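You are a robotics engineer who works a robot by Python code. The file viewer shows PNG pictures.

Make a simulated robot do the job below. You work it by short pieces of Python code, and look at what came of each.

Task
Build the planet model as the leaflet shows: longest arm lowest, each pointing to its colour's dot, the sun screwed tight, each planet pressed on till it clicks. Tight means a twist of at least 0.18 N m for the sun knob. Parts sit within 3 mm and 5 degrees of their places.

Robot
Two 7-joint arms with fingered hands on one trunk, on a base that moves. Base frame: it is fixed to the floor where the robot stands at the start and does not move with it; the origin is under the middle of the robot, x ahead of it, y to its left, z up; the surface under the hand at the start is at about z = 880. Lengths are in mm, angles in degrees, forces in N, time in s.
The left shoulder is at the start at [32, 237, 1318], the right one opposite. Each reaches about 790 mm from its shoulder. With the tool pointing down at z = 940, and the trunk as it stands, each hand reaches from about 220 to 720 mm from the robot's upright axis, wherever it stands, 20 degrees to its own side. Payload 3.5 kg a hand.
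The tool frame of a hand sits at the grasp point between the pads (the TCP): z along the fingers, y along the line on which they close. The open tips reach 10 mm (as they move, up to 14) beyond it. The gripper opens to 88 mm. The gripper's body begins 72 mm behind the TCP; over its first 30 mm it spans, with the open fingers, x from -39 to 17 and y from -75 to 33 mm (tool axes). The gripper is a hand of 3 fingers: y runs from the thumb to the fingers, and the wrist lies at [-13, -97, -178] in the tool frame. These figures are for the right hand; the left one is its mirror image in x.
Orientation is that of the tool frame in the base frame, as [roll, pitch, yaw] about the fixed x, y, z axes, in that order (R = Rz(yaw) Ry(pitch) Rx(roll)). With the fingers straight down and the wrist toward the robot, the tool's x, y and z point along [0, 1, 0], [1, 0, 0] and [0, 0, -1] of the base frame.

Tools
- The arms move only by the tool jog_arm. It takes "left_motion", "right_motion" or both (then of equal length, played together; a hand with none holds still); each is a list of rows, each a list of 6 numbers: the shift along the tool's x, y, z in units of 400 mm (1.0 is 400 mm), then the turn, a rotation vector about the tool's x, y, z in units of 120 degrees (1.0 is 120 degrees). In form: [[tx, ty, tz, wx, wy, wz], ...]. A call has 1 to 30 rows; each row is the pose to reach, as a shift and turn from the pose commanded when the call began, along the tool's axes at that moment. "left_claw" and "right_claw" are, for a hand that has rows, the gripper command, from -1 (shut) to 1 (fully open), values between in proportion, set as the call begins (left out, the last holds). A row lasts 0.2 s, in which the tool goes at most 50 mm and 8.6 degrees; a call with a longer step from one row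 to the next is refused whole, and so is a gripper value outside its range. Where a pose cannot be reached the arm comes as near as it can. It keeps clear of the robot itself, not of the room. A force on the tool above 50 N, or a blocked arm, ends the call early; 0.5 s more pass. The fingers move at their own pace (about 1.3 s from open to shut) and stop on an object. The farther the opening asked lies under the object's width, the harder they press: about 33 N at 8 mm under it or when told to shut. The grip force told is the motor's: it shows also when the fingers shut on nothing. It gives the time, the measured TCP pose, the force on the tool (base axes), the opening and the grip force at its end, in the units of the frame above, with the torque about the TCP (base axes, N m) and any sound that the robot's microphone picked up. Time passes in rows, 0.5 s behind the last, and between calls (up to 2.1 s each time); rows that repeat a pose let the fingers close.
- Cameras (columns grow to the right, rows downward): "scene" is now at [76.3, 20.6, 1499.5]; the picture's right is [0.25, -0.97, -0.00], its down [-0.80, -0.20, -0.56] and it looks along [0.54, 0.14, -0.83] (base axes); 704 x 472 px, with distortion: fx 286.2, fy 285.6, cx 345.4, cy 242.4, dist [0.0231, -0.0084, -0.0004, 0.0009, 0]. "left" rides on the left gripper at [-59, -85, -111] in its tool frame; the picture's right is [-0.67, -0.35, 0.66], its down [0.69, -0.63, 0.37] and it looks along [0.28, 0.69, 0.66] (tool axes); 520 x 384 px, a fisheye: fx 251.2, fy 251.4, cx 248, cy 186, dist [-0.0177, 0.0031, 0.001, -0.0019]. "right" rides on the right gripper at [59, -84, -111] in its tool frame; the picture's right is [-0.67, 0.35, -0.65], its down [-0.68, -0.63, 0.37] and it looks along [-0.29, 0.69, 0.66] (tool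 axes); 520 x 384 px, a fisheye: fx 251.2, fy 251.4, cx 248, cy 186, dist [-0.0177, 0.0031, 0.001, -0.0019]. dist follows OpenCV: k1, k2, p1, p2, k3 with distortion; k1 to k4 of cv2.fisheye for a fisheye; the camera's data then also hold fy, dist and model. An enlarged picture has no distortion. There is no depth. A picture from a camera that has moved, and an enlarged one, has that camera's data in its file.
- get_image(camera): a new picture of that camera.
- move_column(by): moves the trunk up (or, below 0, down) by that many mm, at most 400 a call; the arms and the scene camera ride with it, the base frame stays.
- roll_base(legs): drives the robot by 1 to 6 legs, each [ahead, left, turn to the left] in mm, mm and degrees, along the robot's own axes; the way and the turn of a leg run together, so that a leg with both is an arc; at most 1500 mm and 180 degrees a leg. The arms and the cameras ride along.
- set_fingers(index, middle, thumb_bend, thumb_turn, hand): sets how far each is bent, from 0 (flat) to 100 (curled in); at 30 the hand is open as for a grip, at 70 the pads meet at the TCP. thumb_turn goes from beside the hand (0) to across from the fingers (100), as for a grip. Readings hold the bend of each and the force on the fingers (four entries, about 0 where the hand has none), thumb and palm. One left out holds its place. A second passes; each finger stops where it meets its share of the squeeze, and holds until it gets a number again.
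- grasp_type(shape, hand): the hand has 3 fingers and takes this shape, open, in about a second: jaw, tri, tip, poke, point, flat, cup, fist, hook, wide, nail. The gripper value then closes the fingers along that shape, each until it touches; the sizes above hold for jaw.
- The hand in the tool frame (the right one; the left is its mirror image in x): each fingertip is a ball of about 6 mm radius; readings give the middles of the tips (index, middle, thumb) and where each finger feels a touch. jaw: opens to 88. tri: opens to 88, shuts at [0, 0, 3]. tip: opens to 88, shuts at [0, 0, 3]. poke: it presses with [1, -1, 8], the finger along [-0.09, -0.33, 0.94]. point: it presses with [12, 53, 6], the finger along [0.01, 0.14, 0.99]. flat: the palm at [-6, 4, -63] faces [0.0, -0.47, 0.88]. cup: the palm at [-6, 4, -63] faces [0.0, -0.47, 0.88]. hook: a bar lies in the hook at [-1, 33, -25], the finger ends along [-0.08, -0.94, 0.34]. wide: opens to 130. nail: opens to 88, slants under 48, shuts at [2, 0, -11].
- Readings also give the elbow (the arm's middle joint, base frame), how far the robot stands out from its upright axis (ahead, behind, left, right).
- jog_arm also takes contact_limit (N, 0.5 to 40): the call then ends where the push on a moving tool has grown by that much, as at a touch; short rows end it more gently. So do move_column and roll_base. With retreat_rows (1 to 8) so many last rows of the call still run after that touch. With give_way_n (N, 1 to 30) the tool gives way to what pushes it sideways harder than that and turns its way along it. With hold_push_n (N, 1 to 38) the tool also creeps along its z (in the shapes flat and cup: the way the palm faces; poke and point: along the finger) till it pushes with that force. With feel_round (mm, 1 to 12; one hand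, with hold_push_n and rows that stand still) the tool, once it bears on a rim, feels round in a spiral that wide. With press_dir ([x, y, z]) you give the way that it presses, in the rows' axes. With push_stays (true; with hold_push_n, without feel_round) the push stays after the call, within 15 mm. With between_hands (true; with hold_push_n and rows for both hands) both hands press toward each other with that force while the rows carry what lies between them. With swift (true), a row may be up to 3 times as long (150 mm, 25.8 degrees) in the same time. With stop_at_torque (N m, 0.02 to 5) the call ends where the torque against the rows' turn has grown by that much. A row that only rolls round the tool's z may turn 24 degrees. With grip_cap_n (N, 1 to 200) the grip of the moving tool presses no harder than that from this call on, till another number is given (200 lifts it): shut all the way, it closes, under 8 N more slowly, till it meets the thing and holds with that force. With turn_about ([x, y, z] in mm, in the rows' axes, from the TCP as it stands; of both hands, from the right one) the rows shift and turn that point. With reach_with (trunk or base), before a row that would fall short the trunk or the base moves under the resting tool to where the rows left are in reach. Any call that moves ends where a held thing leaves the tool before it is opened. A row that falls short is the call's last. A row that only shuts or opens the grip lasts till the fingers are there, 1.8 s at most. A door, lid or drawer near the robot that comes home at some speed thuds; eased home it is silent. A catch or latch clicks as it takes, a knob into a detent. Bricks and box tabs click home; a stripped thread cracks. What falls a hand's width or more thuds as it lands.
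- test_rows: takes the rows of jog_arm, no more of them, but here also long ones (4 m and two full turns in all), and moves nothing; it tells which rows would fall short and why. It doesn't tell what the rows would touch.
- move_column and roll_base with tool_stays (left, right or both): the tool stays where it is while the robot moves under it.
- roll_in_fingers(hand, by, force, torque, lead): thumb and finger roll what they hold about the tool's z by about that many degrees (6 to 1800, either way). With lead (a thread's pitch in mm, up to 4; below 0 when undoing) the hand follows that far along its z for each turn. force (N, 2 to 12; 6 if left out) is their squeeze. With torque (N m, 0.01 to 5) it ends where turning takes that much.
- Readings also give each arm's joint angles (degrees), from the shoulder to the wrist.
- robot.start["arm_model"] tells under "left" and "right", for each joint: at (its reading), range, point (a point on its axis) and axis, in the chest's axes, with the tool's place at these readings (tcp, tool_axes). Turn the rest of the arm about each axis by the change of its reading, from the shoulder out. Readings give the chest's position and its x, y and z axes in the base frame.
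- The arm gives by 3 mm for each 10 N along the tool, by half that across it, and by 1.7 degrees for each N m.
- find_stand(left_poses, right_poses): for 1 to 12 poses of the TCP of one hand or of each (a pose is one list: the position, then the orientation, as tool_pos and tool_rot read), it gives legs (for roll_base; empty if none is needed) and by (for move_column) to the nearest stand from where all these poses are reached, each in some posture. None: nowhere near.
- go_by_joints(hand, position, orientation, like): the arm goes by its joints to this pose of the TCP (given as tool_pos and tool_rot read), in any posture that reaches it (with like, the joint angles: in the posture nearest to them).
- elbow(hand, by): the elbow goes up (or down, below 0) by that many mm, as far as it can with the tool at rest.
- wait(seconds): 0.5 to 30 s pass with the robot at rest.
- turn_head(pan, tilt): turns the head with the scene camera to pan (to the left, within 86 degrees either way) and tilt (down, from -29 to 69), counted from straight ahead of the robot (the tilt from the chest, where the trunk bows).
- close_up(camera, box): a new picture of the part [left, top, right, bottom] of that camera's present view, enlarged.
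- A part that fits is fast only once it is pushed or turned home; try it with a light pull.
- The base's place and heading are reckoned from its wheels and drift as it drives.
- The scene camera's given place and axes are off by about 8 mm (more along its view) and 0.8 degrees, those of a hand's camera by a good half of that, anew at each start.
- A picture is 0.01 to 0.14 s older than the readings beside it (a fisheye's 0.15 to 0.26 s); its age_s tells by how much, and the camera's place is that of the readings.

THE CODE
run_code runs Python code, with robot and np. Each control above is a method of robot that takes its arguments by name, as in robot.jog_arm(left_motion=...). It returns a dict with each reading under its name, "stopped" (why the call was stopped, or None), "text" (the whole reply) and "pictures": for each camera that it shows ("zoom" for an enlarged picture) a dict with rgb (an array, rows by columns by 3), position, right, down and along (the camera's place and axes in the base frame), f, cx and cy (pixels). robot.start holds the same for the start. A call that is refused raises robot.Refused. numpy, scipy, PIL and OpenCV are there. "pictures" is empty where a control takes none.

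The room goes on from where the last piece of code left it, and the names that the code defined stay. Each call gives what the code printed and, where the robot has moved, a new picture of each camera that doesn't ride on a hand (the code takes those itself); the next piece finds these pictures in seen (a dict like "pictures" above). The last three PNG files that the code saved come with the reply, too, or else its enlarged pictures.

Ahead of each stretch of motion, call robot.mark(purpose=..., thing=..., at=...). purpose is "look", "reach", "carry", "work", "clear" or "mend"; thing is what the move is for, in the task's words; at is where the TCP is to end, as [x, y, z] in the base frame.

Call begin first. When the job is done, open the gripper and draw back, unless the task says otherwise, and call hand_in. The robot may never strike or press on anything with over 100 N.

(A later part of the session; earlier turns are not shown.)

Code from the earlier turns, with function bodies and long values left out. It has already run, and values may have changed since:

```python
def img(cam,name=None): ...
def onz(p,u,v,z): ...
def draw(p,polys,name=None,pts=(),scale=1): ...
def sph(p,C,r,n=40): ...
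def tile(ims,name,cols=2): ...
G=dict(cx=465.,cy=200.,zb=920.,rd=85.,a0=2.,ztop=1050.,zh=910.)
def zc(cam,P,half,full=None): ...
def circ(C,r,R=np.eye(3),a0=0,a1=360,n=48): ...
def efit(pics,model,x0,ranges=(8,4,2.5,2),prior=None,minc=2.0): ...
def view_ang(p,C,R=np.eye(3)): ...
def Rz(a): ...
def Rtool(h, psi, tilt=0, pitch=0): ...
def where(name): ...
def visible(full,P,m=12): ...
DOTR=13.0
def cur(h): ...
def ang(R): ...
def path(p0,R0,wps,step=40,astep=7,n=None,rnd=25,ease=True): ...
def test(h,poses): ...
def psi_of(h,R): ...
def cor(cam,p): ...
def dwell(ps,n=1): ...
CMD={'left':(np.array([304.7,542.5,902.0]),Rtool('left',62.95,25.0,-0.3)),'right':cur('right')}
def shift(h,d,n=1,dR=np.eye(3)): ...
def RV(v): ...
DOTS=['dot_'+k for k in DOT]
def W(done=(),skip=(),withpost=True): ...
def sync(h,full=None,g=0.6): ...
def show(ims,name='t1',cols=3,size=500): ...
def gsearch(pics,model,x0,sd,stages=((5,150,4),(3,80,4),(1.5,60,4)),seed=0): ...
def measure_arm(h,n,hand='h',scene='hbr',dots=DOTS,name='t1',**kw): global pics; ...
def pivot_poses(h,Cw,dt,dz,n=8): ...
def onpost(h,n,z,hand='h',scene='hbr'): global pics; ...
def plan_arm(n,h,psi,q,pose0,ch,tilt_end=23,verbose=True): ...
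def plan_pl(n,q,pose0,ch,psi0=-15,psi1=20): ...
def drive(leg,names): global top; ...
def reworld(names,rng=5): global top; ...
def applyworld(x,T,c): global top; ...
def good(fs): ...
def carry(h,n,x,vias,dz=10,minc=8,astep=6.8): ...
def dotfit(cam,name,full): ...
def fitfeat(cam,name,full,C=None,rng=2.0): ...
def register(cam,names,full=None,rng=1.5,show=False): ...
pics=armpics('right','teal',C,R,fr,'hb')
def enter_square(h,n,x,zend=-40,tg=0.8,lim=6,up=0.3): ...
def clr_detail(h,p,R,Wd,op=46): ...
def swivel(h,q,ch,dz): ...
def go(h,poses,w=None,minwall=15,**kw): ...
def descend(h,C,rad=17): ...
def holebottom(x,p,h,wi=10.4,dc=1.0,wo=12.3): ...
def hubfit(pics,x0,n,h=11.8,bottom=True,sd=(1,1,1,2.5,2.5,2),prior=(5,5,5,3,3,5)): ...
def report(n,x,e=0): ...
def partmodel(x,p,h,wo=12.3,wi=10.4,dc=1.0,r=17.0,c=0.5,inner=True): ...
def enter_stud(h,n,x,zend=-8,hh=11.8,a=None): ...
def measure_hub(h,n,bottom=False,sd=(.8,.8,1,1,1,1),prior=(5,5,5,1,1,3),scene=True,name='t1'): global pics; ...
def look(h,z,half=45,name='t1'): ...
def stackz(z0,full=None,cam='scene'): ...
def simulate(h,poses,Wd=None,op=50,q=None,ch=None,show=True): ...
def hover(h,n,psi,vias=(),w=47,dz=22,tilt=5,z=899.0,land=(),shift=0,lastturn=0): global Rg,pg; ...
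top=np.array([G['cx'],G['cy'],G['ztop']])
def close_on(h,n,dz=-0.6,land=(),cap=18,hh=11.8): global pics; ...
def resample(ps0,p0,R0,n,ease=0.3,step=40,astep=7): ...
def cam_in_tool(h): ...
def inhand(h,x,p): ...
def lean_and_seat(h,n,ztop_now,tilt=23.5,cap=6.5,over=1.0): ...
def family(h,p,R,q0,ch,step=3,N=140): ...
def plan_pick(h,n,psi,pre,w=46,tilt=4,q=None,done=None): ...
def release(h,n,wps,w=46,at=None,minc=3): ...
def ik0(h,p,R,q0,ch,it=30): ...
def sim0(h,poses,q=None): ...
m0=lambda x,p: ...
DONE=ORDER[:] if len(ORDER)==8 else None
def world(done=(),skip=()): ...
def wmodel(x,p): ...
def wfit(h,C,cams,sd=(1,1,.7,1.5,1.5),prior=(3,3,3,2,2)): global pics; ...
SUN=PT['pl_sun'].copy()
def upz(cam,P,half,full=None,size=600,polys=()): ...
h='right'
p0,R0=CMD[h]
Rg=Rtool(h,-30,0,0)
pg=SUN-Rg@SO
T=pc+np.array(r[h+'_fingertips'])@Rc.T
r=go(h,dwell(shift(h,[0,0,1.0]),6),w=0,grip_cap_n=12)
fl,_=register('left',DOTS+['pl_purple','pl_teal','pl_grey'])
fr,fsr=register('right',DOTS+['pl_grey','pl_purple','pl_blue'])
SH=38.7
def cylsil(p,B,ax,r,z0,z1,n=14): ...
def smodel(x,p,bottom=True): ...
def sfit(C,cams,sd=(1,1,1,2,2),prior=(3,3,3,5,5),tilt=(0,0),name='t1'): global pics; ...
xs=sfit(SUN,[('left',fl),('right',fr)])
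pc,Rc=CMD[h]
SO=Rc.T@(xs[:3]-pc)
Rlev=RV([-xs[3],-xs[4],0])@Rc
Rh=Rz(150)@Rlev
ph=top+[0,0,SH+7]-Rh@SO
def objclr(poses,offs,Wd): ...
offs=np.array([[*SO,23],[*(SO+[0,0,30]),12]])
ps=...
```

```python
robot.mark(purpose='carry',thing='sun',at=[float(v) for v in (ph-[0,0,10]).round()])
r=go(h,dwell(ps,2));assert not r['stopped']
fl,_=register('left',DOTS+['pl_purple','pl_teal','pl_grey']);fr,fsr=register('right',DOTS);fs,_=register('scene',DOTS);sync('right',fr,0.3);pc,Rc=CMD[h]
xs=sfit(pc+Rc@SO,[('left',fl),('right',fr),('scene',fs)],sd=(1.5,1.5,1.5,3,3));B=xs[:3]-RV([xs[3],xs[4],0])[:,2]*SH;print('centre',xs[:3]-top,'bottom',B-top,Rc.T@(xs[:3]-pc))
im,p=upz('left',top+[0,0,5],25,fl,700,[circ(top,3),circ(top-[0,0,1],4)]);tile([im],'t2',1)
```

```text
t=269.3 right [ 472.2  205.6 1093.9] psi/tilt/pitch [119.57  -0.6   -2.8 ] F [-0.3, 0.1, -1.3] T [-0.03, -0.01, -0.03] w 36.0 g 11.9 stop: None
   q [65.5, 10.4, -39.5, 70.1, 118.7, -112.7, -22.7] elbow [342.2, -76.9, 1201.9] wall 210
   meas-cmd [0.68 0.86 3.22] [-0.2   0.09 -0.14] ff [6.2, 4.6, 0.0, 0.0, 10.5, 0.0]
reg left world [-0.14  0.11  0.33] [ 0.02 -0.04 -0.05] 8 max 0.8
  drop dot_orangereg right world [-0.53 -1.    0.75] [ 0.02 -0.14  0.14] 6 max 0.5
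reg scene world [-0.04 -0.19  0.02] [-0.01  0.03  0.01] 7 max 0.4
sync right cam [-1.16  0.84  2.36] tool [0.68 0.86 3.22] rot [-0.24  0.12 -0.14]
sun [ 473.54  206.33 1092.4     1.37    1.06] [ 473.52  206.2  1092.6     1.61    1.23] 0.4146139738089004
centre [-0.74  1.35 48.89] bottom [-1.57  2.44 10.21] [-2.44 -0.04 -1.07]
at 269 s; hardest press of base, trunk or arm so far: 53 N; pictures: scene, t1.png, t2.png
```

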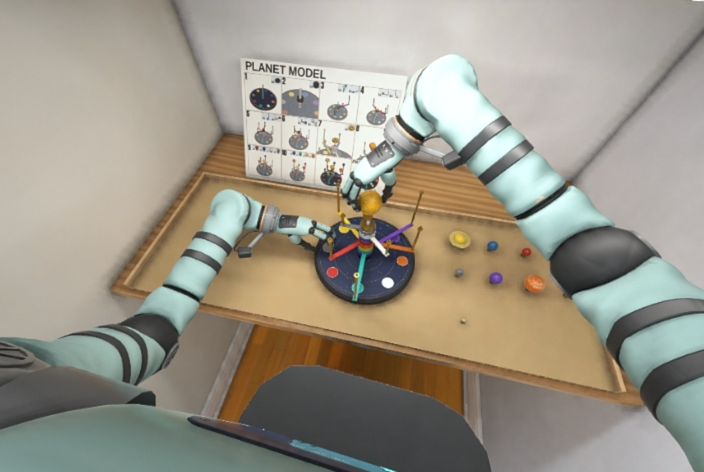

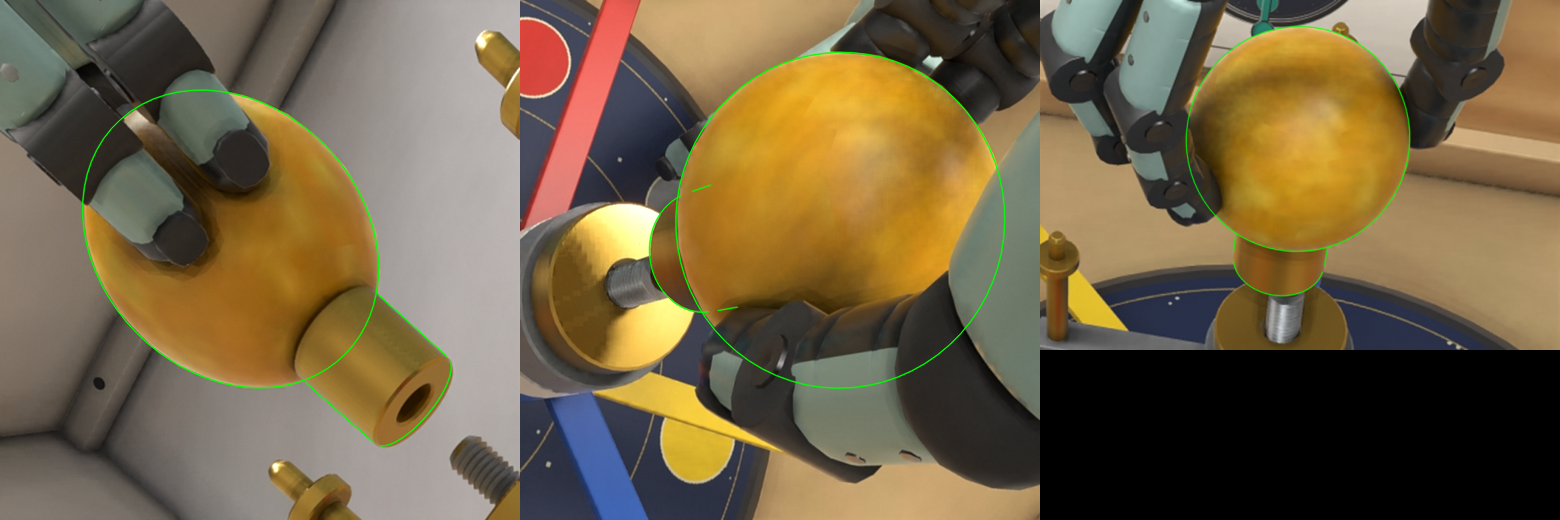

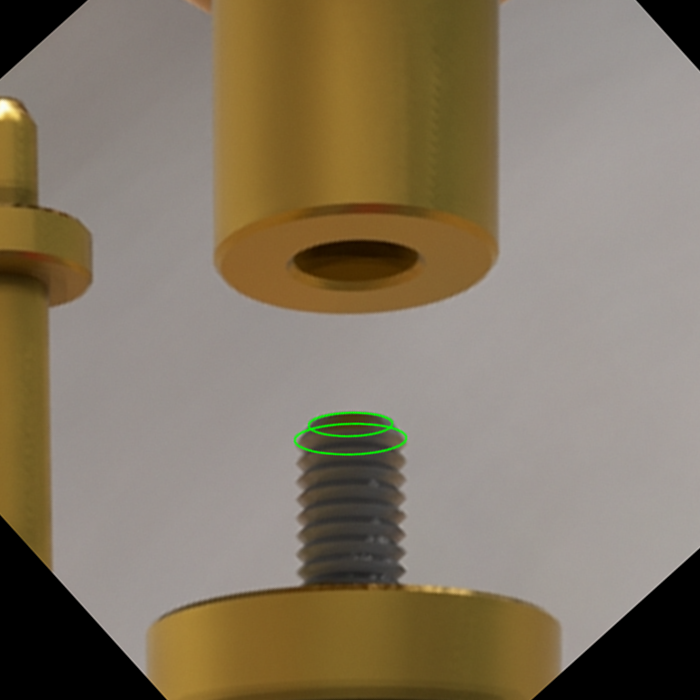

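```python
def sun_target(xs,z,g=1.0):
    pc,Rc=CMD[h];dR=RV([-xs[3]*g,-xs[4]*g,0]);return top+[0,0,SH+z]+dR@(pc-xs[:3]),dR@Rc
xe=xs.copy();xe[1]-=0.3;xe[2]-=1.0
pt,Rt=sun_target(xe,3.0,0.85)
r=go(h,dwell([((pc+pt)/2+[0,0,0],Rt),(pt+[0,0,0.7],Rt),(pt,Rt)]),contact_limit=3)
def sunlook(z):
    global fl,fr,fs
    fl,_=register('left',DOTS+['pl_purple','pl_teal','pl_grey']);fr,fsr=register('right',DOTS);fs,_=register('scene',DOTS);sync('right',fr,0.3)
    xs=sfit(top+[0,0,SH+z],[('left',fl),('right',fr),('scene',fs)],sd=(1,1,1.5,1.5,1.5));B=xs[:3]-RV([xs[3],xs[4],0])[:,2]*SH;print('centre',xs[:3]-top,'bottom',B-top,'in tool',CMD[h][1].T@(xs[:3]-CMD[h][0]))
    return xs
xs=sunlook(3)
tile([upz('left',top+[0,0,2],22,fl,600)[0],upz('scene',top+[0,0,2],22,fs,600)[0],zc('scene',[373,-30,895],25,fs)['rgb'][:,100:500]],'t2',3)
```

```text
t=270.2 right [ 472.9  204.8 1087.7] psi/tilt/pitch [119.73  -1.    -4.2 ] F [-0.5, 1.0, -0.4] T [0.01, -0.02, 0.05] w 36.0 g 12.4 stop: None
   q [65.3, 10.3, -40.2, 70.2, 117.1, -112.5, -23.0] elbow [346.6, -75.4, 1201.0] wall 211
   meas-cmd [0.74 0.85 2.41] [0.22 0.05 0.09] ff [6.2, 4.6, 0.0, 0.1, 10.5, 0.1]
reg left world [-0.05  0.02  0.49] [ 0.01 -0.02 -0.04] 8 max 0.7
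  drop dot_orangereg right world [-0.77 -1.16 -0.24] [-0.05 -0.25  0.24] 4 max 0.5
reg scene world [-0.05 -0.25  0.02] [-0.01  0.04  0.02] 7 max 0.4
sync right cam [-0.28  0.15  1.93] tool [0.74 0.85 2.41] rot [ 0.04  0.13 -0.02]
sun [ 474.55  204.39 1085.97    0.46   -0.02] [ 474.48  204.25 1086.11    0.4     0.09] 0.39606443078810605
centre [ 0.22 -0.61 42.41] bottom [ 0.16 -0.34  3.71] in tool [-2.05 -0.99 -0.07]
at 270 s; hardest press of base, trunk or arm so far: 53 N; pictures: scene, t1.png, t2.png
```

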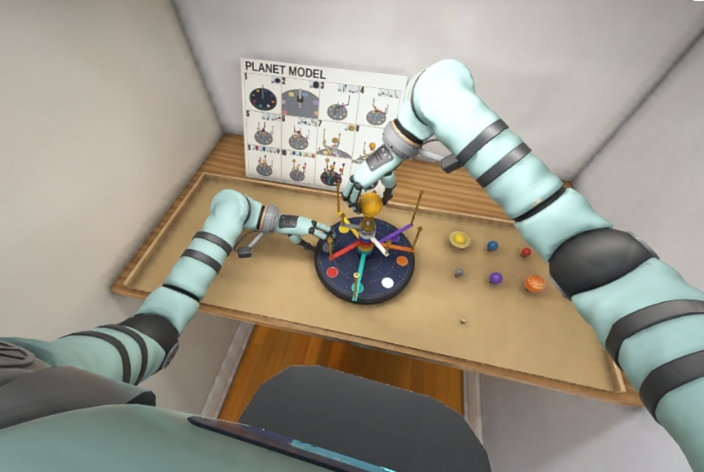

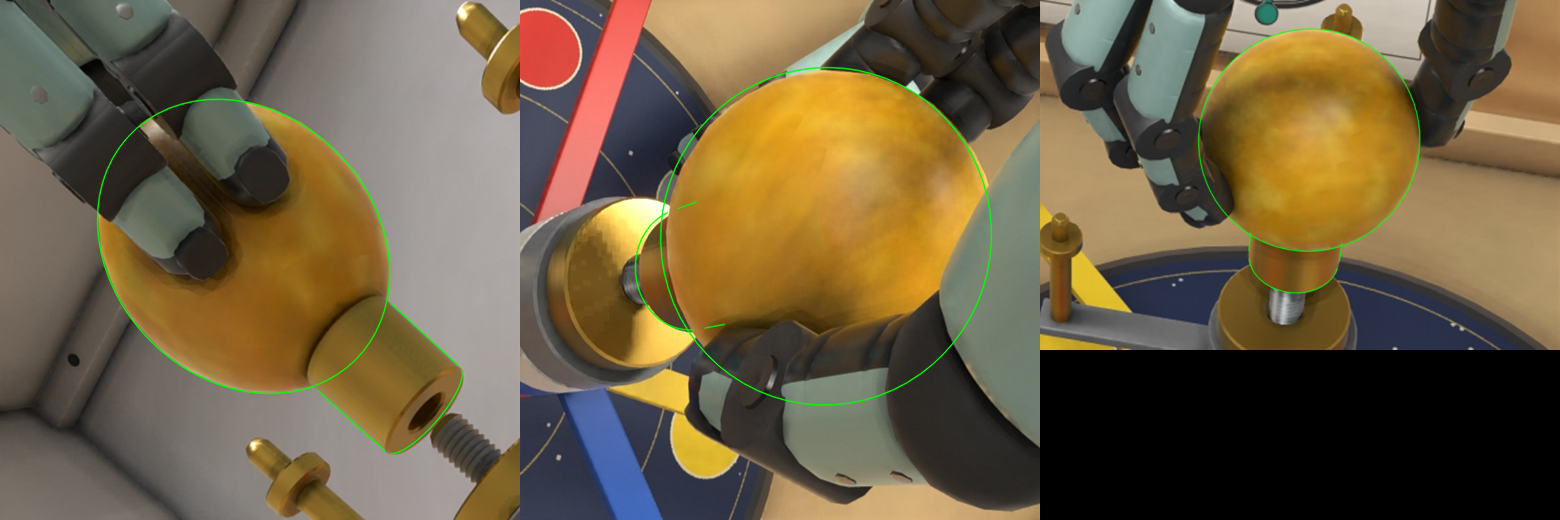

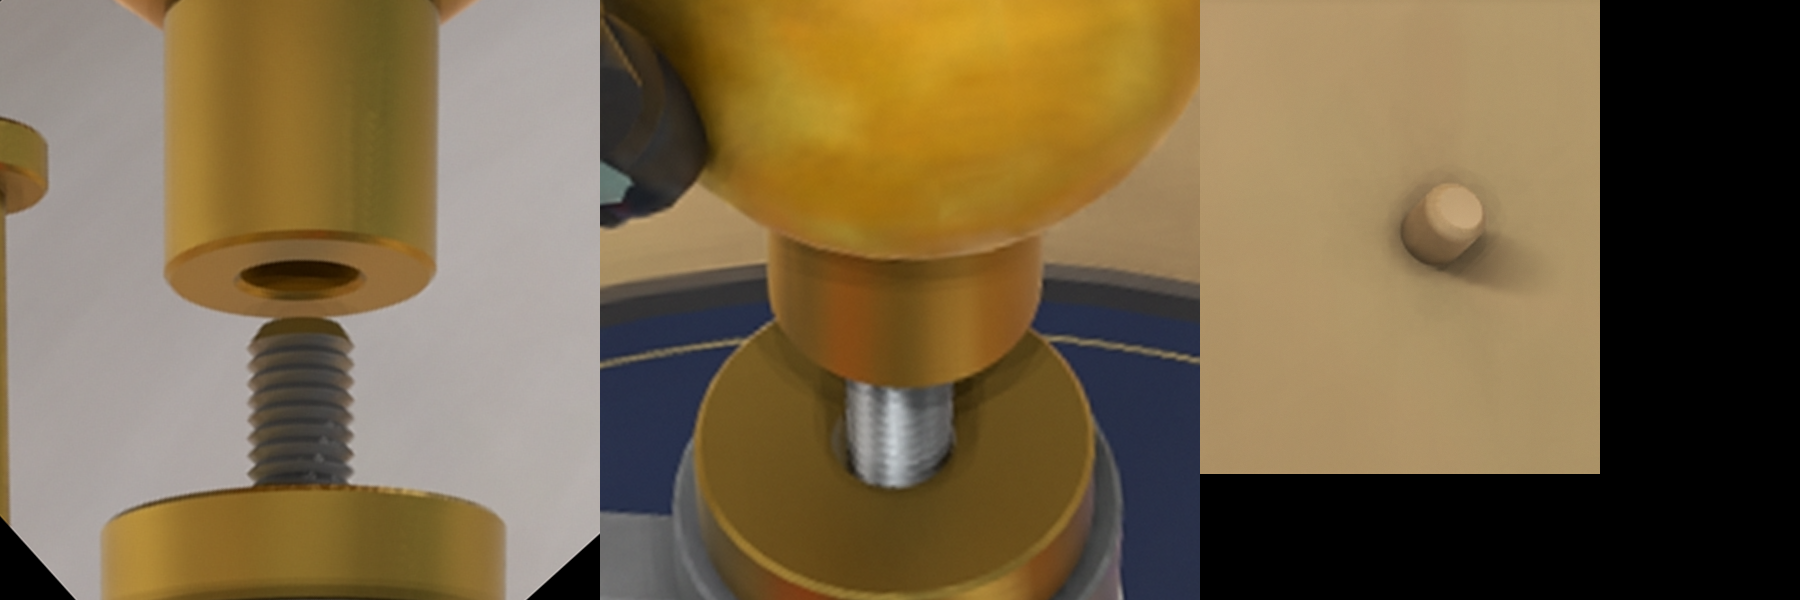

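```python
pt,Rt=sun_target(xs,3.7,0.8)
r=go(h,[(pt-[0,0,d],Rt) for d in (2,4,6,8,10,12,14,16,18)],contact_limit=4)
z=3.7+(CMD[h][0]-pt)[2];print(z);xs=sunlook(z)
tile([upz('left',top+[0,0,-3],22,fl,600)[0],upz('scene',top+[0,0,-3],22,fs,600)[0]],'t2',2)
```

```text
t=272.3 right [ 471.6  203.1 1075.5] psi/tilt/pitch [119.74  -0.7   -5.  ] F [1.2, 0.8, -2.7] T [-0.03, -0.04, 0.0] w 36.1 g 12.0 stop: stopped in row 8 (right hand): the force on the tool changed by as much as was asked; the commanded pose now lies on the row's line, as far along as the tool got
   q [64.3, 10.0, -40.8, 69.9, 115.7, -111.9, -23.9] elbow [338.3, -80.5, 1197.6] wall 206
   meas-cmd [-0.4  -1.59 -0.  ] [-0.31 -0.05  0.08] ff [7.2, 5.2, 0.1, 0.1, 10.3, 0.0]
-6.72831788876947
reg left world [ 0.25 -0.22  0.52] [-0.   -0.01 -0.04] 8 max 0.9
  drop dot_orangereg right world [-1.15 -0.87 -0.78] [ 0.02 -0.31  0.27] 3 max 0.3
reg scene world [-0.   -0.26 -0.01] [-0.01  0.05  0.01] 7 max 0.3
sync right cam [-0.07 -1.04 -0.74] tool [-0.4  -1.59 -0.  ] rot [-0.38  0.11  0.  ]
sun [ 474.12  205.15 1073.28   -0.34    0.03] [ 474.34  205.03 1073.21   -0.2     0.31] 0.4159791463669902
centre [ 0.08  0.18 29.5 ] bottom [-0.13  0.04 -9.2 ] in tool [-2.42 -0.37  2.24]
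at 272 s; hardest press of base, trunk or arm so far: 53 N; pictures: scene, t1.png, t2.png
```

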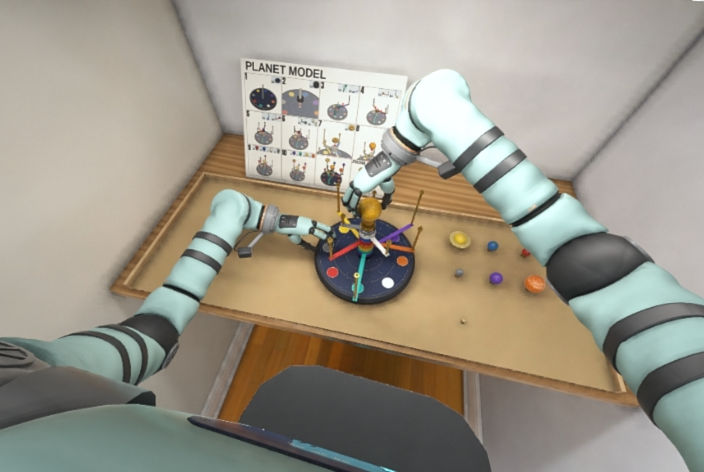

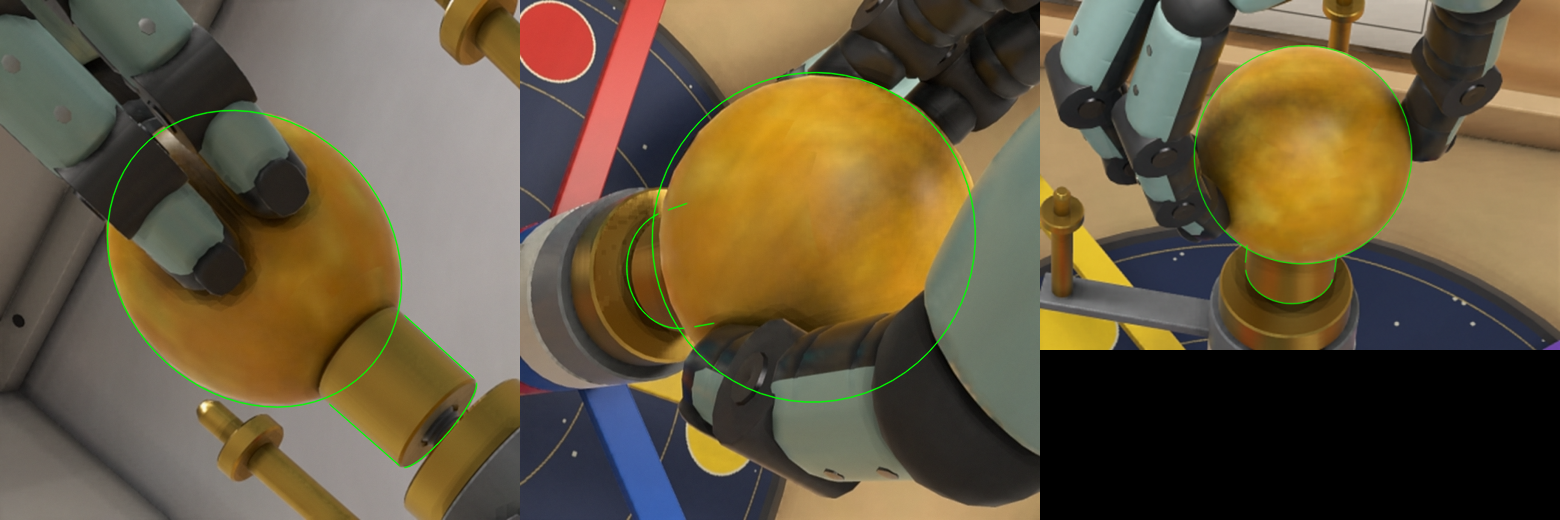

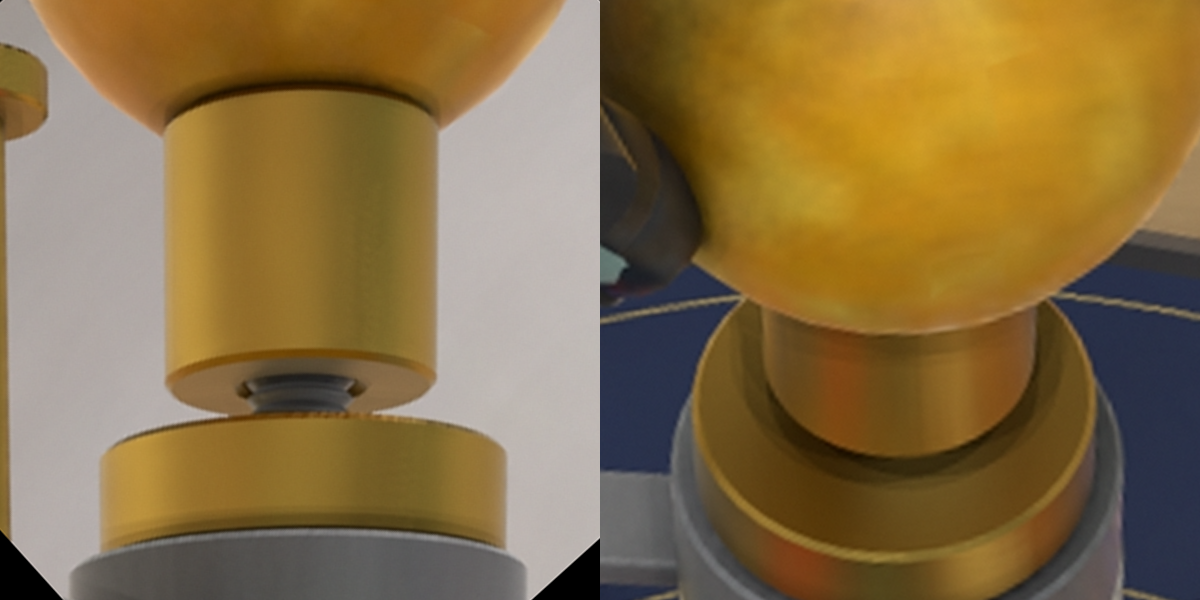

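```python
def about(p,R,a,C,dz=0):
    D=Rz(a);return C+D@(p-C)+[0,0,dz],D@R
p0,R0=CMD[h];AXC=np.array([*top[:2],0.])
p0c=p0+[0.0,-0.3,0]
angs=np.cumsum([4,7]+[8.3]*14+[5])
ps=[about(p0c,R0,-a,AXC,-min(1,a/15)*1.1-1.25*a/360) for a in angs]
q,o=simulate(h,ps,W(DONE,['sun'],False),op=40);print(o[:,3].round());sim0(h,ps);t=test(h,ps);assert 'every row' in t['text']
robot.mark(purpose='work',thing='sun',at=[float(v) for v in ps[-1][0].round()])
r=go(h,ps,stop_at_torque=0.12)
def sunz(z):
    global fl
    fl,_=register('left',DOTS+['pl_purple','pl_teal','pl_grey']);p=zc('left',top+[0,0,z+5],22,fl)
    m=lambda x,p:cylsil(p,top+[x[0]*0.9,x[0]*0.42,x[1]],np.array([0,0,1.]),10,1,15)+[circ(top+[x[0]*0.9,x[0]*0.42,x[1]+0.3],9.9,np.eye(3),view_ang(p,top)-70,view_ang(p,top)+70,30)]
    x,s=gsearch([p],m,[0,z],[0.5,0.7]);x,e=efit([p],m,x,ranges=(3,2),prior=[3,3]);print('stem side %.2f bottom z %.2f e %.2f'%(*x,e))
    tile([upz('left',top+[0,0,z+12],32,fl,600,m(x,p))[0]],'t1',1);return x[1]
zs=sunz(-9.6)
```

```text
sim right 17 rows err 0.0 margin 20 elbowwall 171 clr 22 q [  60.    2.  -50.   89.   74. -144.  134.] elbow [ 318.  -45. 1162.]
[23. 22. 22. 23. 22. 22. 22. 23. 25. 28. 31. 34. 38. 41. 44. 43. 43.]
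  plain: err 0.0 margin 20 wall [207. 199. 191. 183. 178. 173. 171. 171. 172. 176. 182. 189. 198. 209. 221. 234. 242.] [  60.    2.  -50.   89.   74. -144.  134.]
test: every row is in reach
right fingertips at the last pose, as now bent (base frame): [[500.0, 207.0, 1068.0], [498.0, 192.0, 1068.0], [452.0, 213.0, 1073.0]]
t=276.2 right [ 476.1  208.8 1074. ] psi/tilt/pitch [-12.45  -0.6   -4.7 ] F [1.2, 2.5, 2.8] T [0.03, 0.13, 0.02] w 36.3 g 12.2 stop: None
   q [71.1, 11.2, -63.2, 90.7, 83.9, -131.1, 139.9] elbow [349.0, -68.9, 1218.6] wall 217
   meas-cmd [0.9  1.65 0.18] [ 0.1  -0.11  0.08] ff [7.6, 4.8, 0.0, 0.1, 12.0, 0.0]
reg left world [-0.34 -2.39 -0.88] [-0.05  0.07 -0.12] 8 max 2.4
stem side 0.04 bottom z -9.69 e 0.23
at 276 s; hardest press of base, trunk or arm so far: 53 N; pictures: scene, t1.png
```

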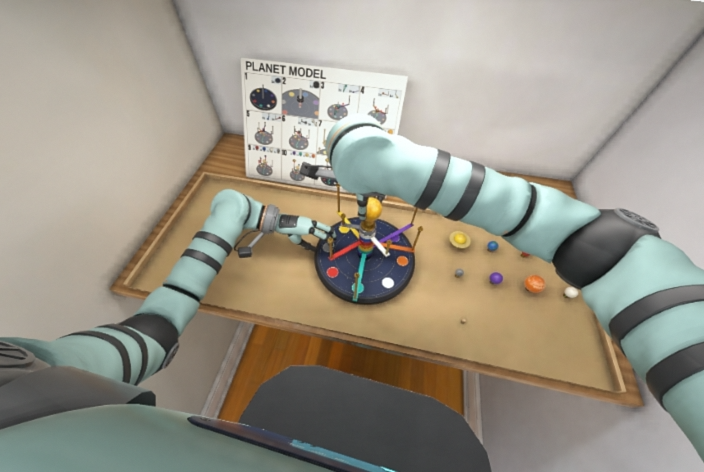

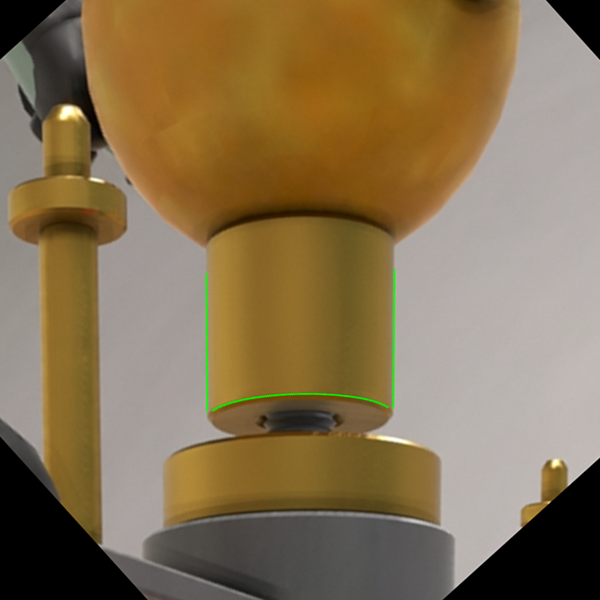

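```python
SOF=np.array([-2.0,-0.6,2.6]);ZS=-9.7;PITCH=1.25;TURNED=128
def sunpose(psi,zs):
    R=Rtool('right',psi,0,0);return top+[0,0,SH+zs]-R@SOF,R
def prof(total,vmax):
    n=int(np.ceil(total/vmax))+1;w=np.ones(n);w[0]=w[-1]=0.5;return np.cumsum(w)/w.sum()*total
def back(psi1,w=58,vmax=22,first=False):
    p0,R0=CMD[h];psi0=psi_of(h,R0)[0];ps=[(p0,R0)]
    if first: ps.append(sunpose(psi0+4,ZS));psi0+=4
    ps+=[sunpose(psi0+a,ZS) for a in prof(psi1-psi0,vmax)]
    return go(h,ps,w=w)
def stroke(total,vmax=16,cap=10,tq=0.1):
    global ZS,TURNED
    p0,R0=CMD[h];ps=[(p0,R0)]+[about(p0,R0,-a,AXC,-PITCH*a/360) for a in prof(total,vmax)]
    r=go(h,ps,w=0,grip_cap_n=cap,stop_at_torque=tq)
    d=psi_of(h,R0)[0]-psi_of(h,cur(h)[1])[0];TURNED+=d;ZS-=PITCH*d/360;print('turned %.0f total %.0f expect z %.2f'%(d,TURNED,ZS));return r
fr,_=register('right',DOTS);sync('right',fr,0.5)
ps=[sunpose(a,ZS) for a in range(-10,141,10)];q,o=simulate(h,ps,W(DONE,['sun'],False),op=60);print(o[:,3].round());t=test(h,ps);assert 'every row' in t['text']
try:
    r=back(138,first=True)
    fr,_=register('right',DOTS);sync('right',fr,0.6);pc,Rc=CMD[h];S=top+[0,0,SH+ZS]
    T=pc+np.array(r[h+'_fingertips'])@Rc.T;print(np.linalg.norm(T-S,axis=1)-28.9,Rc.T@(S-pc));zs=sunz(ZS)
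except robot.Refused as e: print(e)
```

```text
reg right world [-0.99 -0.09 -1.42] [ 0.28 -0.22 -0.17] 6 max 1.4
sync right cam [ 0.34  0.88 -0.52] tool [0.9  1.65 0.18] rot [ 0.16 -0.14  0.32]
sim right 16 rows err 0.0 margin 25 elbowwall 133 clr 18 q [  76.   10.  -55.   52.  139. -113.  -50.] elbow [ 356.  -56. 1246.]
[35. 36. 35. 35. 31. 28. 26. 22. 19. 18. 18. 18. 18. 20. 24. 29.]
test: every row is in reach
right fingertips at the last pose, as now bent (base frame): [[451.0, 212.0, 1072.0], [459.0, 225.0, 1072.0], [491.0, 183.0, 1073.0]]
t=279.8 right [ 473.1  201.5 1076.3] psi/tilt/pitch [137.9  -0.3   0.1] F [0.4, 0.7, -0.2] T [-0.01, 0.0, -0.02] w 58.8 g 0.1 stop: None
   q [74.1, 11.4, -54.0, 56.1, 137.4, -111.4, -46.9] elbow [352.0, -65.1, 1242.7] wall 221
   meas-cmd [ 0.62 -2.27  0.99] [ 0.29 -0.13 -0.1 ] ff [0.1, 0.1, 0.0, 0.0, 0.1, 0.0]
reg right world [-0.42 -0.71 -1.89] [0.1  0.03 0.14] 6 max 0.7
sync right cam [-1.14 -1.18 -0.42] tool [ 0.62 -2.27  0.99] rot [ 0.27 -0.03 -0.07]
[6.97 6.68 7.12] [-2.88 -0.09  2.74]
reg left world [-0.58 -0.56 -0.02] [ 0.02 -0.02 -0.02] 8 max 0.8
stem side 0.02 bottom z -9.57 e 0.24
at 280 s; hardest press of base, trunk or arm so far: 53 N; pictures: scene, t1.png
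```

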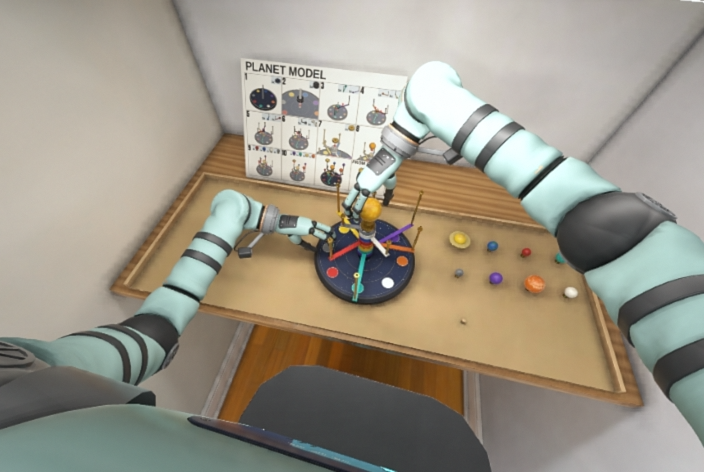

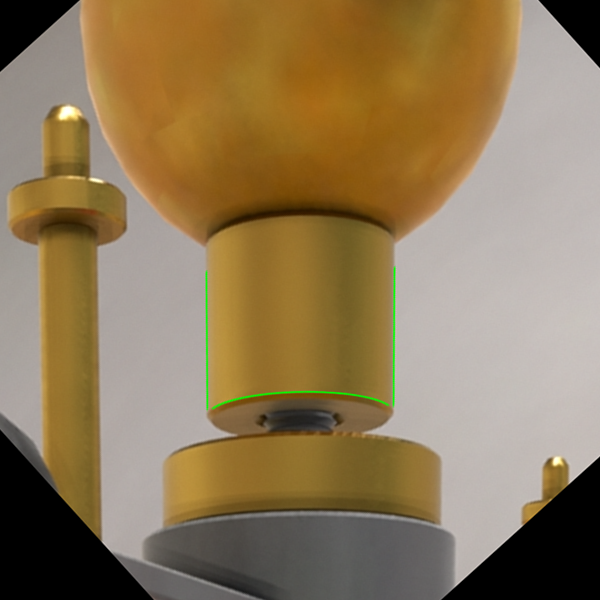

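```python
COMP=np.array([-0.5,-1.7,0.])
def stroke(total,vmax=16,cap=10,tq=0.1,d0=(0,0,0)):
    global ZS,TURNED
    p0,R0=CMD[h];p0=p0+d0;ps=[(p0,R0)]
    for a in prof(total,vmax):
        p,R=about(p0,R0,-a,AXC,-PITCH*a/360);ps.append((p+COMP*a/155,R))
    r=go(h,ps,w=0,grip_cap_n=cap,stop_at_torque=tq)
    d=psi_of(h,R0)[0]-psi_of(h,cur(h)[1])[0];TURNED+=d;ZS-=PITCH*d/360;print('turned %.0f total %.0f expect z %.2f'%(d,TURNED,ZS));return r
def basechk():
    full=img('scene');fs_=[f for f in survey_q('scene',DOTS,full) if f['e']<0.1 and f['sup']>0.55 and abs(f['x'][2]/DOTR-1)<0.05]
    P=np.array([where(f['name']) for f in fs_]);Q=np.array([onz(f['p'],*f['uv'],G['zb']) for f in fs_])
    a=P[:,:2]-top[:2];b=Q[:,:2]-top[:2];A=np.zeros((2*len(a),3));A[0::2,0]=1;A[1::2,1]=1;A[0::2,2]=-a[:,1];A[1::2,2]=a[:,0]
    s=np.linalg.lstsq(A,(b-a).ravel(),rcond=None)[0];print('base moved %.2f %.2f mm, turned %.2f deg (%d dots)'%(s[0],s[1],np.degrees(s[2]),len(a)));return s
def survey_q(cam,names,full,rng=2.0):
    fc=cor(cam,full);return [fitfeat(cam,n,full,rng=rng) for n in names if visible(fc,where(n))]
basechk()
r=stroke(155,d0=CMD[h][1]@np.array([-0.6,0.3,0]));zs=sunz(ZS);basechk()
```

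```text
base moved -0.04 0.27 mm, turned 0.05 deg (7 dots)
t=283.3 right [ 477.1  205.3 1076.8] psi/tilt/pitch [-16.9  -0.1   0.3] F [5.6, 5.9, 3.8] T [0.02, -0.01, 0.02] w 36.1 g 9.9 stop: None
   q [74.6, 11.8, -68.6, 92.1, 85.2, -133.0, 150.2] elbow [353.9, -69.8, 1236.8] wall 216
   meas-cmd [2.3  0.08 1.9 ] [-0.03 -0.2   0.14] ff [8.0, 5.0, 0.0, 0.0, 9.5, 0.0]
turned 155 total 283 expect z -10.24
reg left world [-1.93 -2.28  0.41] [ 0.04  0.07 -0.04] 5 max 1.6
stem side 0.26 bottom z -9.90 e 0.03
base moved 0.05 0.59 mm, turned 0.04 deg (7 dots)
at 283 s; hardest press of base, trunk or arm so far: 53 N; pictures: scene, t1.png
```

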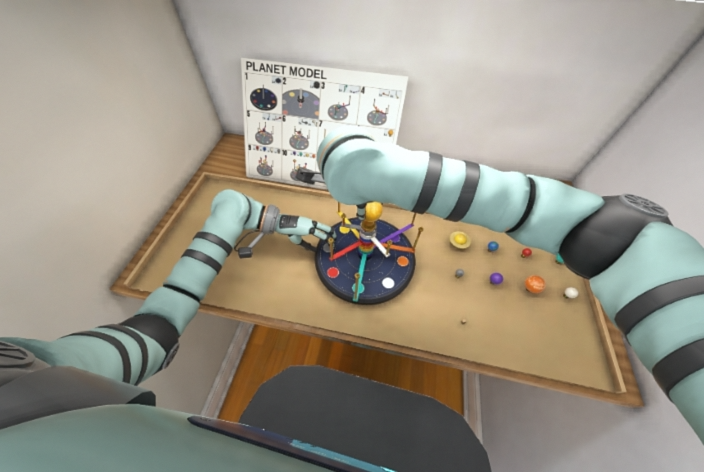

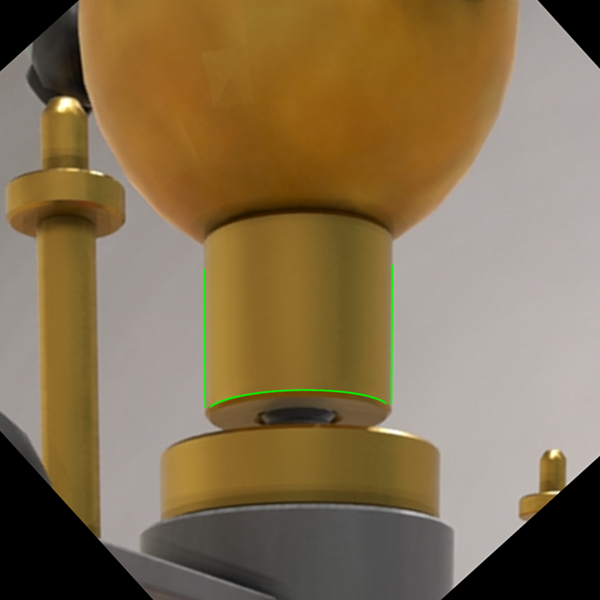

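```python
COMP=np.array([0.6,0.6,0.]);SOF=np.array([-2.2,-0.6,2.2])
def cycle(n,**kw):
    for i in range(n):
        r=back(138,w=56)
        if r['stopped']: return r
        sync('right',None,0.35)
        r=stroke(155,**kw)
        if r['stopped'] or np.linalg.norm(r['right_force'])>14: return r
    return r
r=cycle(3);zs=sunz(ZS);basechk()
```

```text
t=287.8 right [ 472.6  203.9 1073.9] psi/tilt/pitch [138.   -0.   -0.1] F [1.0, 0.0, 0.3] T [0.0, -0.02, -0.01] w 54.8 g 0.0 stop: None
   q [75.3, 11.7, -56.7, 55.4, 138.9, -109.5, -48.3] elbow [359.7, -66.2, 1245.2] wall 219
   meas-cmd [ 0.26  0.28 -0.47] [-0.07 -0.07  0.  ] ff [0.1, 0.1, 0.0, 0.0, 0.0, 0.0]
sync right cam [-0.74  1.42 -0.06] tool [ 0.26  0.28 -0.47] rot [-0.05 -0.02 -0.04]
t=291.4 right [ 476.8  207.  1074.7] psi/tilt/pitch [-17.1   0.3   0.2] F [0.5, 4.3, 0.0] T [0.01, 0.06, 0.02] w 36.1 g 9.7 stop: None
   q [77.3, 12.8, -71.6, 91.9, 85.9, -128.9, 150.5] elbow [356.8, -68.6, 1247.7] wall 217
   meas-cmd [ 0.5  -0.14  0.96] [ 0.22 -0.29 -0.09] ff [5.0, 3.4, 0.0, 0.0, 9.8, 0.1]
turned 155 total 438 expect z -10.78
t=295.1 right [ 471.8  204.3 1075. ] psi/tilt/pitch [138.   -0.2   0.1] F [-0.4, 1.1, 0.6] T [0.02, 0.0, -0.02] w 57.8 g 0.1 stop: None
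   q [75.9, 12.2, -58.1, 55.3, 139.8, -108.3, -49.4] elbow [358.1, -65.7, 1245.9] wall 220
   meas-cmd [-0.54  0.68  1.17] [ 0.22 -0.06  0.  ] ff [0.0, 0.0, 0.1, 0.0, 0.0, 0.0]
sync right cam [-0.4   2.05 -0.25] tool [-0.54  0.68  1.17] rot [ 0.25 -0.01 -0.02]
t=298.5 right [ 478.4  207.2 1075. ] psi/tilt/pitch [-16.9   0.3   0.4] F [1.6, 3.4, 3.8] T [0.04, 0.01, 0.01] w 36.4 g 10.0 stop: None
   q [80.2, 13.9, -74.7, 92.0, 86.8, -125.0, 150.5] elbow [361.8, -65.9, 1266.0] wall 220
   meas-cmd [1.96 0.2  1.57] [ 0.25 -0.44  0.11] ff [5.5, 4.4, 0.0, 0.0, 9.8, 0.0]
turned 155 total 593 expect z -11.31
t=303.2 right [ 473.1  203.  1072.7] psi/tilt/pitch [138.1  -0.1   0.1] F [-0.9, -0.5, 0.8] T [0.0, 0.02, -0.01] w 57.2 g 0.1 stop: None
   q [76.6, 12.5, -59.8, 54.9, 140.9, -107.4, -50.5] elbow [361.4, -68.6, 1251.7] wall 217
   meas-cmd [ 0.76 -0.62 -0.59] [0.14 0.01 0.1 ] ff [0.0, 0.0, 0.0, 0.1, 0.0, 0.0]
sync right cam [ 1.28 -0.29  0.59] tool [ 0.76 -0.62 -0.59] rot [ 0.11 -0.03  0.12]
t=307.1 right [ 476.3  206.2 1072.2] psi/tilt/pitch [-17.1  -0.3   0.5] F [0.0, 3.6, 1.2] T [0.06, 0.03, 0.05] w 38.1 g 9.8 stop: None
   q [82.8, 14.1, -77.8, 91.7, 88.1, -122.4, 151.2] elbow [363.3, -65.8, 1282.4] wall 220
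   meas-cmd [ 0.62 -1.17 -0.58] [-0.39 -0.38 -0.14] ff [6.0, 2.5, 0.1, 0.0, 9.4, 0.1]
turned 155 total 748 expect z -11.85
reg left world [-1.71 -2.39  0.5 ] [ 0.03  0.13 -0.03] 5 max 1.2
stem side 0.28 bottom z -11.40 e 0.12
base moved 0.06 0.64 mm, turned 0.04 deg (7 dots)
at 307 s; hardest press of base, trunk or arm so far: 53 N; pictures: scene, t1.png
```

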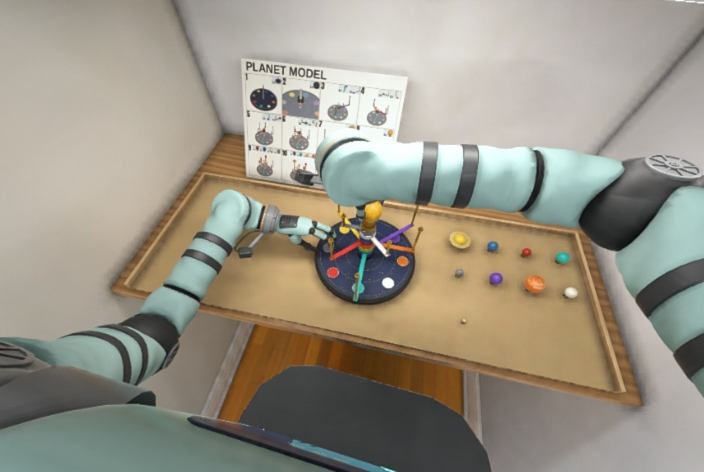

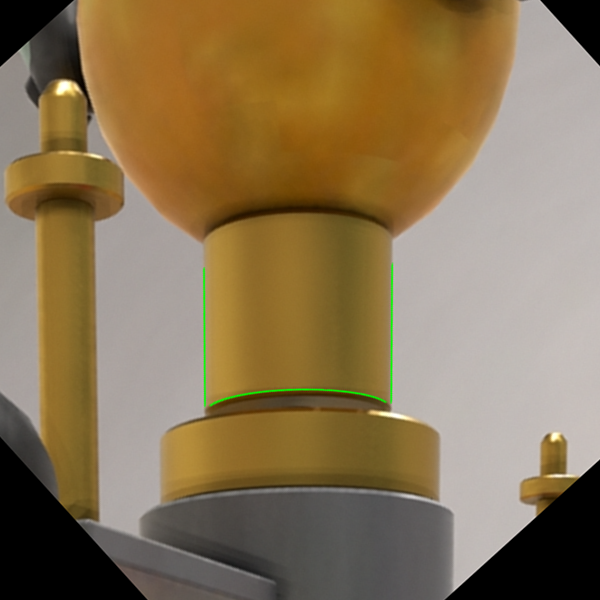

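```python
r=cycle(2);zs=sunz(ZS+0.4);basechk()
tile([upz('left',top+[0,0,-14],18,fl,700)[0]],'t2',1)
```

```text
t=310.4 right [ 472.3  201.5 1072.7] psi/tilt/pitch [138.4   0.1   0.1] F [0.8, -0.9, 0.5] T [0.0, 0.02, 0.01] w 55.5 g 0.1 stop: None
   q [77.1, 12.8, -61.3, 55.0, 142.0, -106.4, -51.3] elbow [360.3, -71.7, 1254.0] wall 214
   meas-cmd [-0.04 -2.12 -0.05] [-0.01  0.14  0.4 ] ff [0.0, 0.0, 0.0, 0.1, 0.0, 0.0]
sync right cam [-1.3   0.51 -1.17] tool [-0.04 -2.12 -0.05] rot [-0.01  0.16  0.38]
t=314.0 right [ 476.2  206.8 1072.4] psi/tilt/pitch [-16.9   0.2   0.2] F [1.5, 4.4, 3.6] T [-0.01, 0.03, 0.03] w 37.0 g 9.4 stop: None
   q [85.6, 14.9, -80.7, 91.9, 88.7, -117.9, 150.9] elbow [366.5, -64.5, 1291.7] wall 221
   meas-cmd [-0.01 -0.91  0.42] [ 0.11 -0.2  -0.03] ff [6.2, 3.3, 0.1, 0.0, 10.2, 0.0]
turned 155 total 903 expect z -12.39
t=318.1 right [ 473.6  202.1 1072.2] psi/tilt/pitch [137.9  -0.1  -0.1] F [-0.6, 0.3, -0.2] T [0.03, 0.01, -0.03] w 57.5 g 0.1 stop: None
   q [77.9, 13.6, -63.1, 55.4, 142.7, -104.6, -51.9] elbow [358.8, -69.3, 1257.3] wall 216
   meas-cmd [ 1.26 -1.52 -0.02] [ 0.01 -0.14 -0.1 ] ff [0.0, 0.1, 0.1, 0.1, 0.0, 0.0]
sync right cam [-0.25 -1.4   0.04] tool [ 1.26 -1.52 -0.02] rot [-0.01 -0.14 -0.1 ]
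t=322.1 right [ 476.2  207.4 1072.6] psi/tilt/pitch [-17.4   0.    0. ] F [1.1, 1.7, 2.4] T [0.03, 0.02, 0.03] w 37.9 g 9.6 stop: None
   q [88.3, 14.9, -83.5, 91.3, 90.0, -114.7, 151.0] elbow [367.2, -59.6, 1303.3] wall 226
   meas-cmd [ 0.47 -0.38  0.92] [ 0.02 -0.05 -0.36] ff [5.1, 3.1, 0.1, 0.0, 7.0, 0.0]
turned 155 total 1058 expect z -12.93
reg left world [-0.72  0.29 -0.57] [ 0.03  0.07 -0.01] 8 max 2.2
stem side 0.16 bottom z -12.92 e 0.24
base moved 0.21 0.22 mm, turned 0.04 deg (7 dots)
at 322 s; hardest press of base, trunk or arm so far: 53 N; pictures: scene, t1.png, t2.png
```

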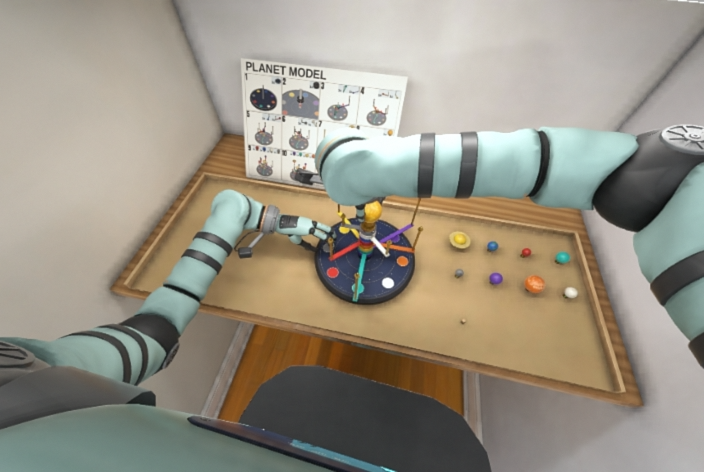

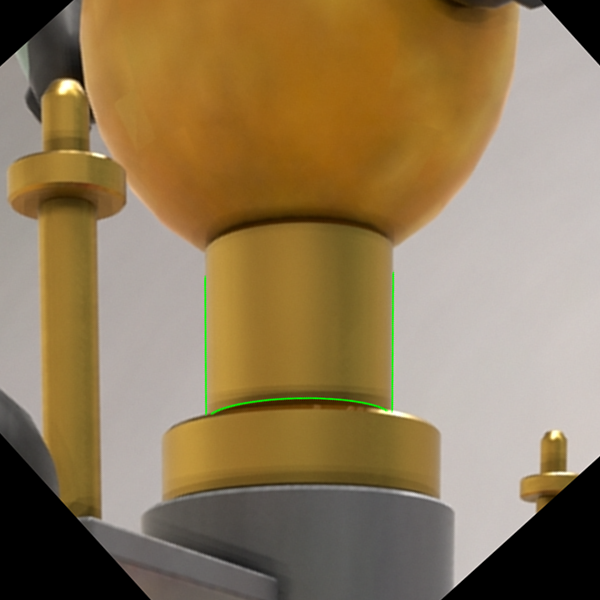

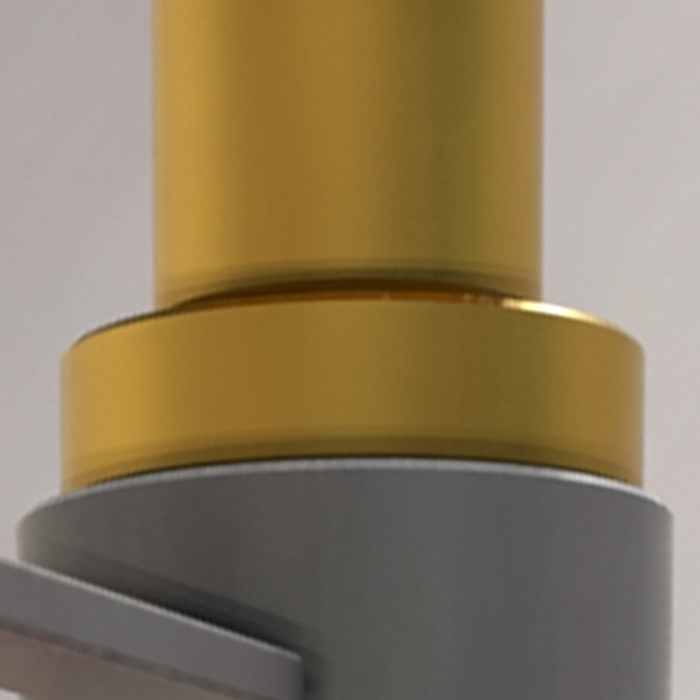

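```python
COMP=np.array([0.8,1.2,0.])
r=cycle(1,vmax=12)
if not r['stopped']: r=cycle(1,vmax=8)
zs=sunz(ZS);basechk()
```

```text
t=325.4 right [ 473.   202.5 1071.8] psi/tilt/pitch [138.2   0.1   0.3] F [-0.7, 0.0, -0.4] T [-0.03, 0.02, 0.02] w 55.4 g 0.0 stop: None
   q [78.4, 13.8, -64.4, 55.5, 143.9, -103.8, -52.8] elbow [363.2, -69.6, 1262.3] wall 216
   meas-cmd [ 0.66 -1.12  0.12] [0.13 0.29 0.2 ] ff [0.1, 0.0, 0.0, 0.1, 0.0, 0.1]
sync right cam [-1.64  0.9  -0.04] tool [ 0.66 -1.12  0.12] rot [0.13 0.19 0.19]
t=329.4 right [ 477.9  208.6 1072.6] psi/tilt/pitch [-17.2   0.1   0.6] F [3.1, 2.2, 4.5] T [0.01, 0.06, 0.05] w 37.1 g 10.1 stop: None
   q [90.8, 14.9, -86.4, 91.1, 90.3, -111.4, 151.0] elbow [366.8, -54.4, 1318.9] wall 231
   meas-cmd [1.43 0.52 1.45] [-0.07 -0.52 -0.27] ff [6.7, 4.4, 0.0, 0.0, 8.9, 0.1]
turned 155 total 1214 expect z -13.47
t=333.2 right [ 471.3  203.2 1072.1] psi/tilt/pitch [138.   -0.1   0.1] F [-0.4, 0.1, -0.6] T [0.0, 0.01, 0.0] w 55.0 g 0.2 stop: None
   q [79.0, 14.1, -66.1, 55.6, 144.7, -102.3, -53.8] elbow [362.9, -70.7, 1265.2] wall 215
   meas-cmd [-1.04 -0.42  0.96] [0.14 0.01 0.  ] ff [0.2, 0.0, 0.1, 0.0, 0.0, 0.2]
sync right cam [-0.9   0.54  0.65] tool [-1.04 -0.42  0.96] rot [0.14 0.02 0.07]
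t=338.8 right [ 477.1  207.1 1071.8] psi/tilt/pitch [-17.4  -0.1   0.3] F [0.4, 3.1, 3.0] T [0.06, 0.05, 0.02] w 36.9 g 9.5 stop: None
   q [92.6, 14.9, -88.7, 90.7, 91.1, -108.5, 150.7] elbow [365.9, -52.9, 1325.5] wall 233
   meas-cmd [ 0.5  -0.99  0.92] [-0.14 -0.23 -0.42] ff [5.8, 3.6, 0.1, 0.0, 10.5, 0.0]
turned 155 total 1369 expect z -14.01
reg left world [-0.7   0.47 -0.72] [ 0.03  0.06 -0.02] 8 max 2.2
stem side 0.18 bottom z -12.41 e 0.34
base moved 0.21 0.09 mm, turned 0.03 deg (7 dots)
at 339 s; hardest press of base, trunk or arm so far: 53 N; pictures: scene, t1.png
```

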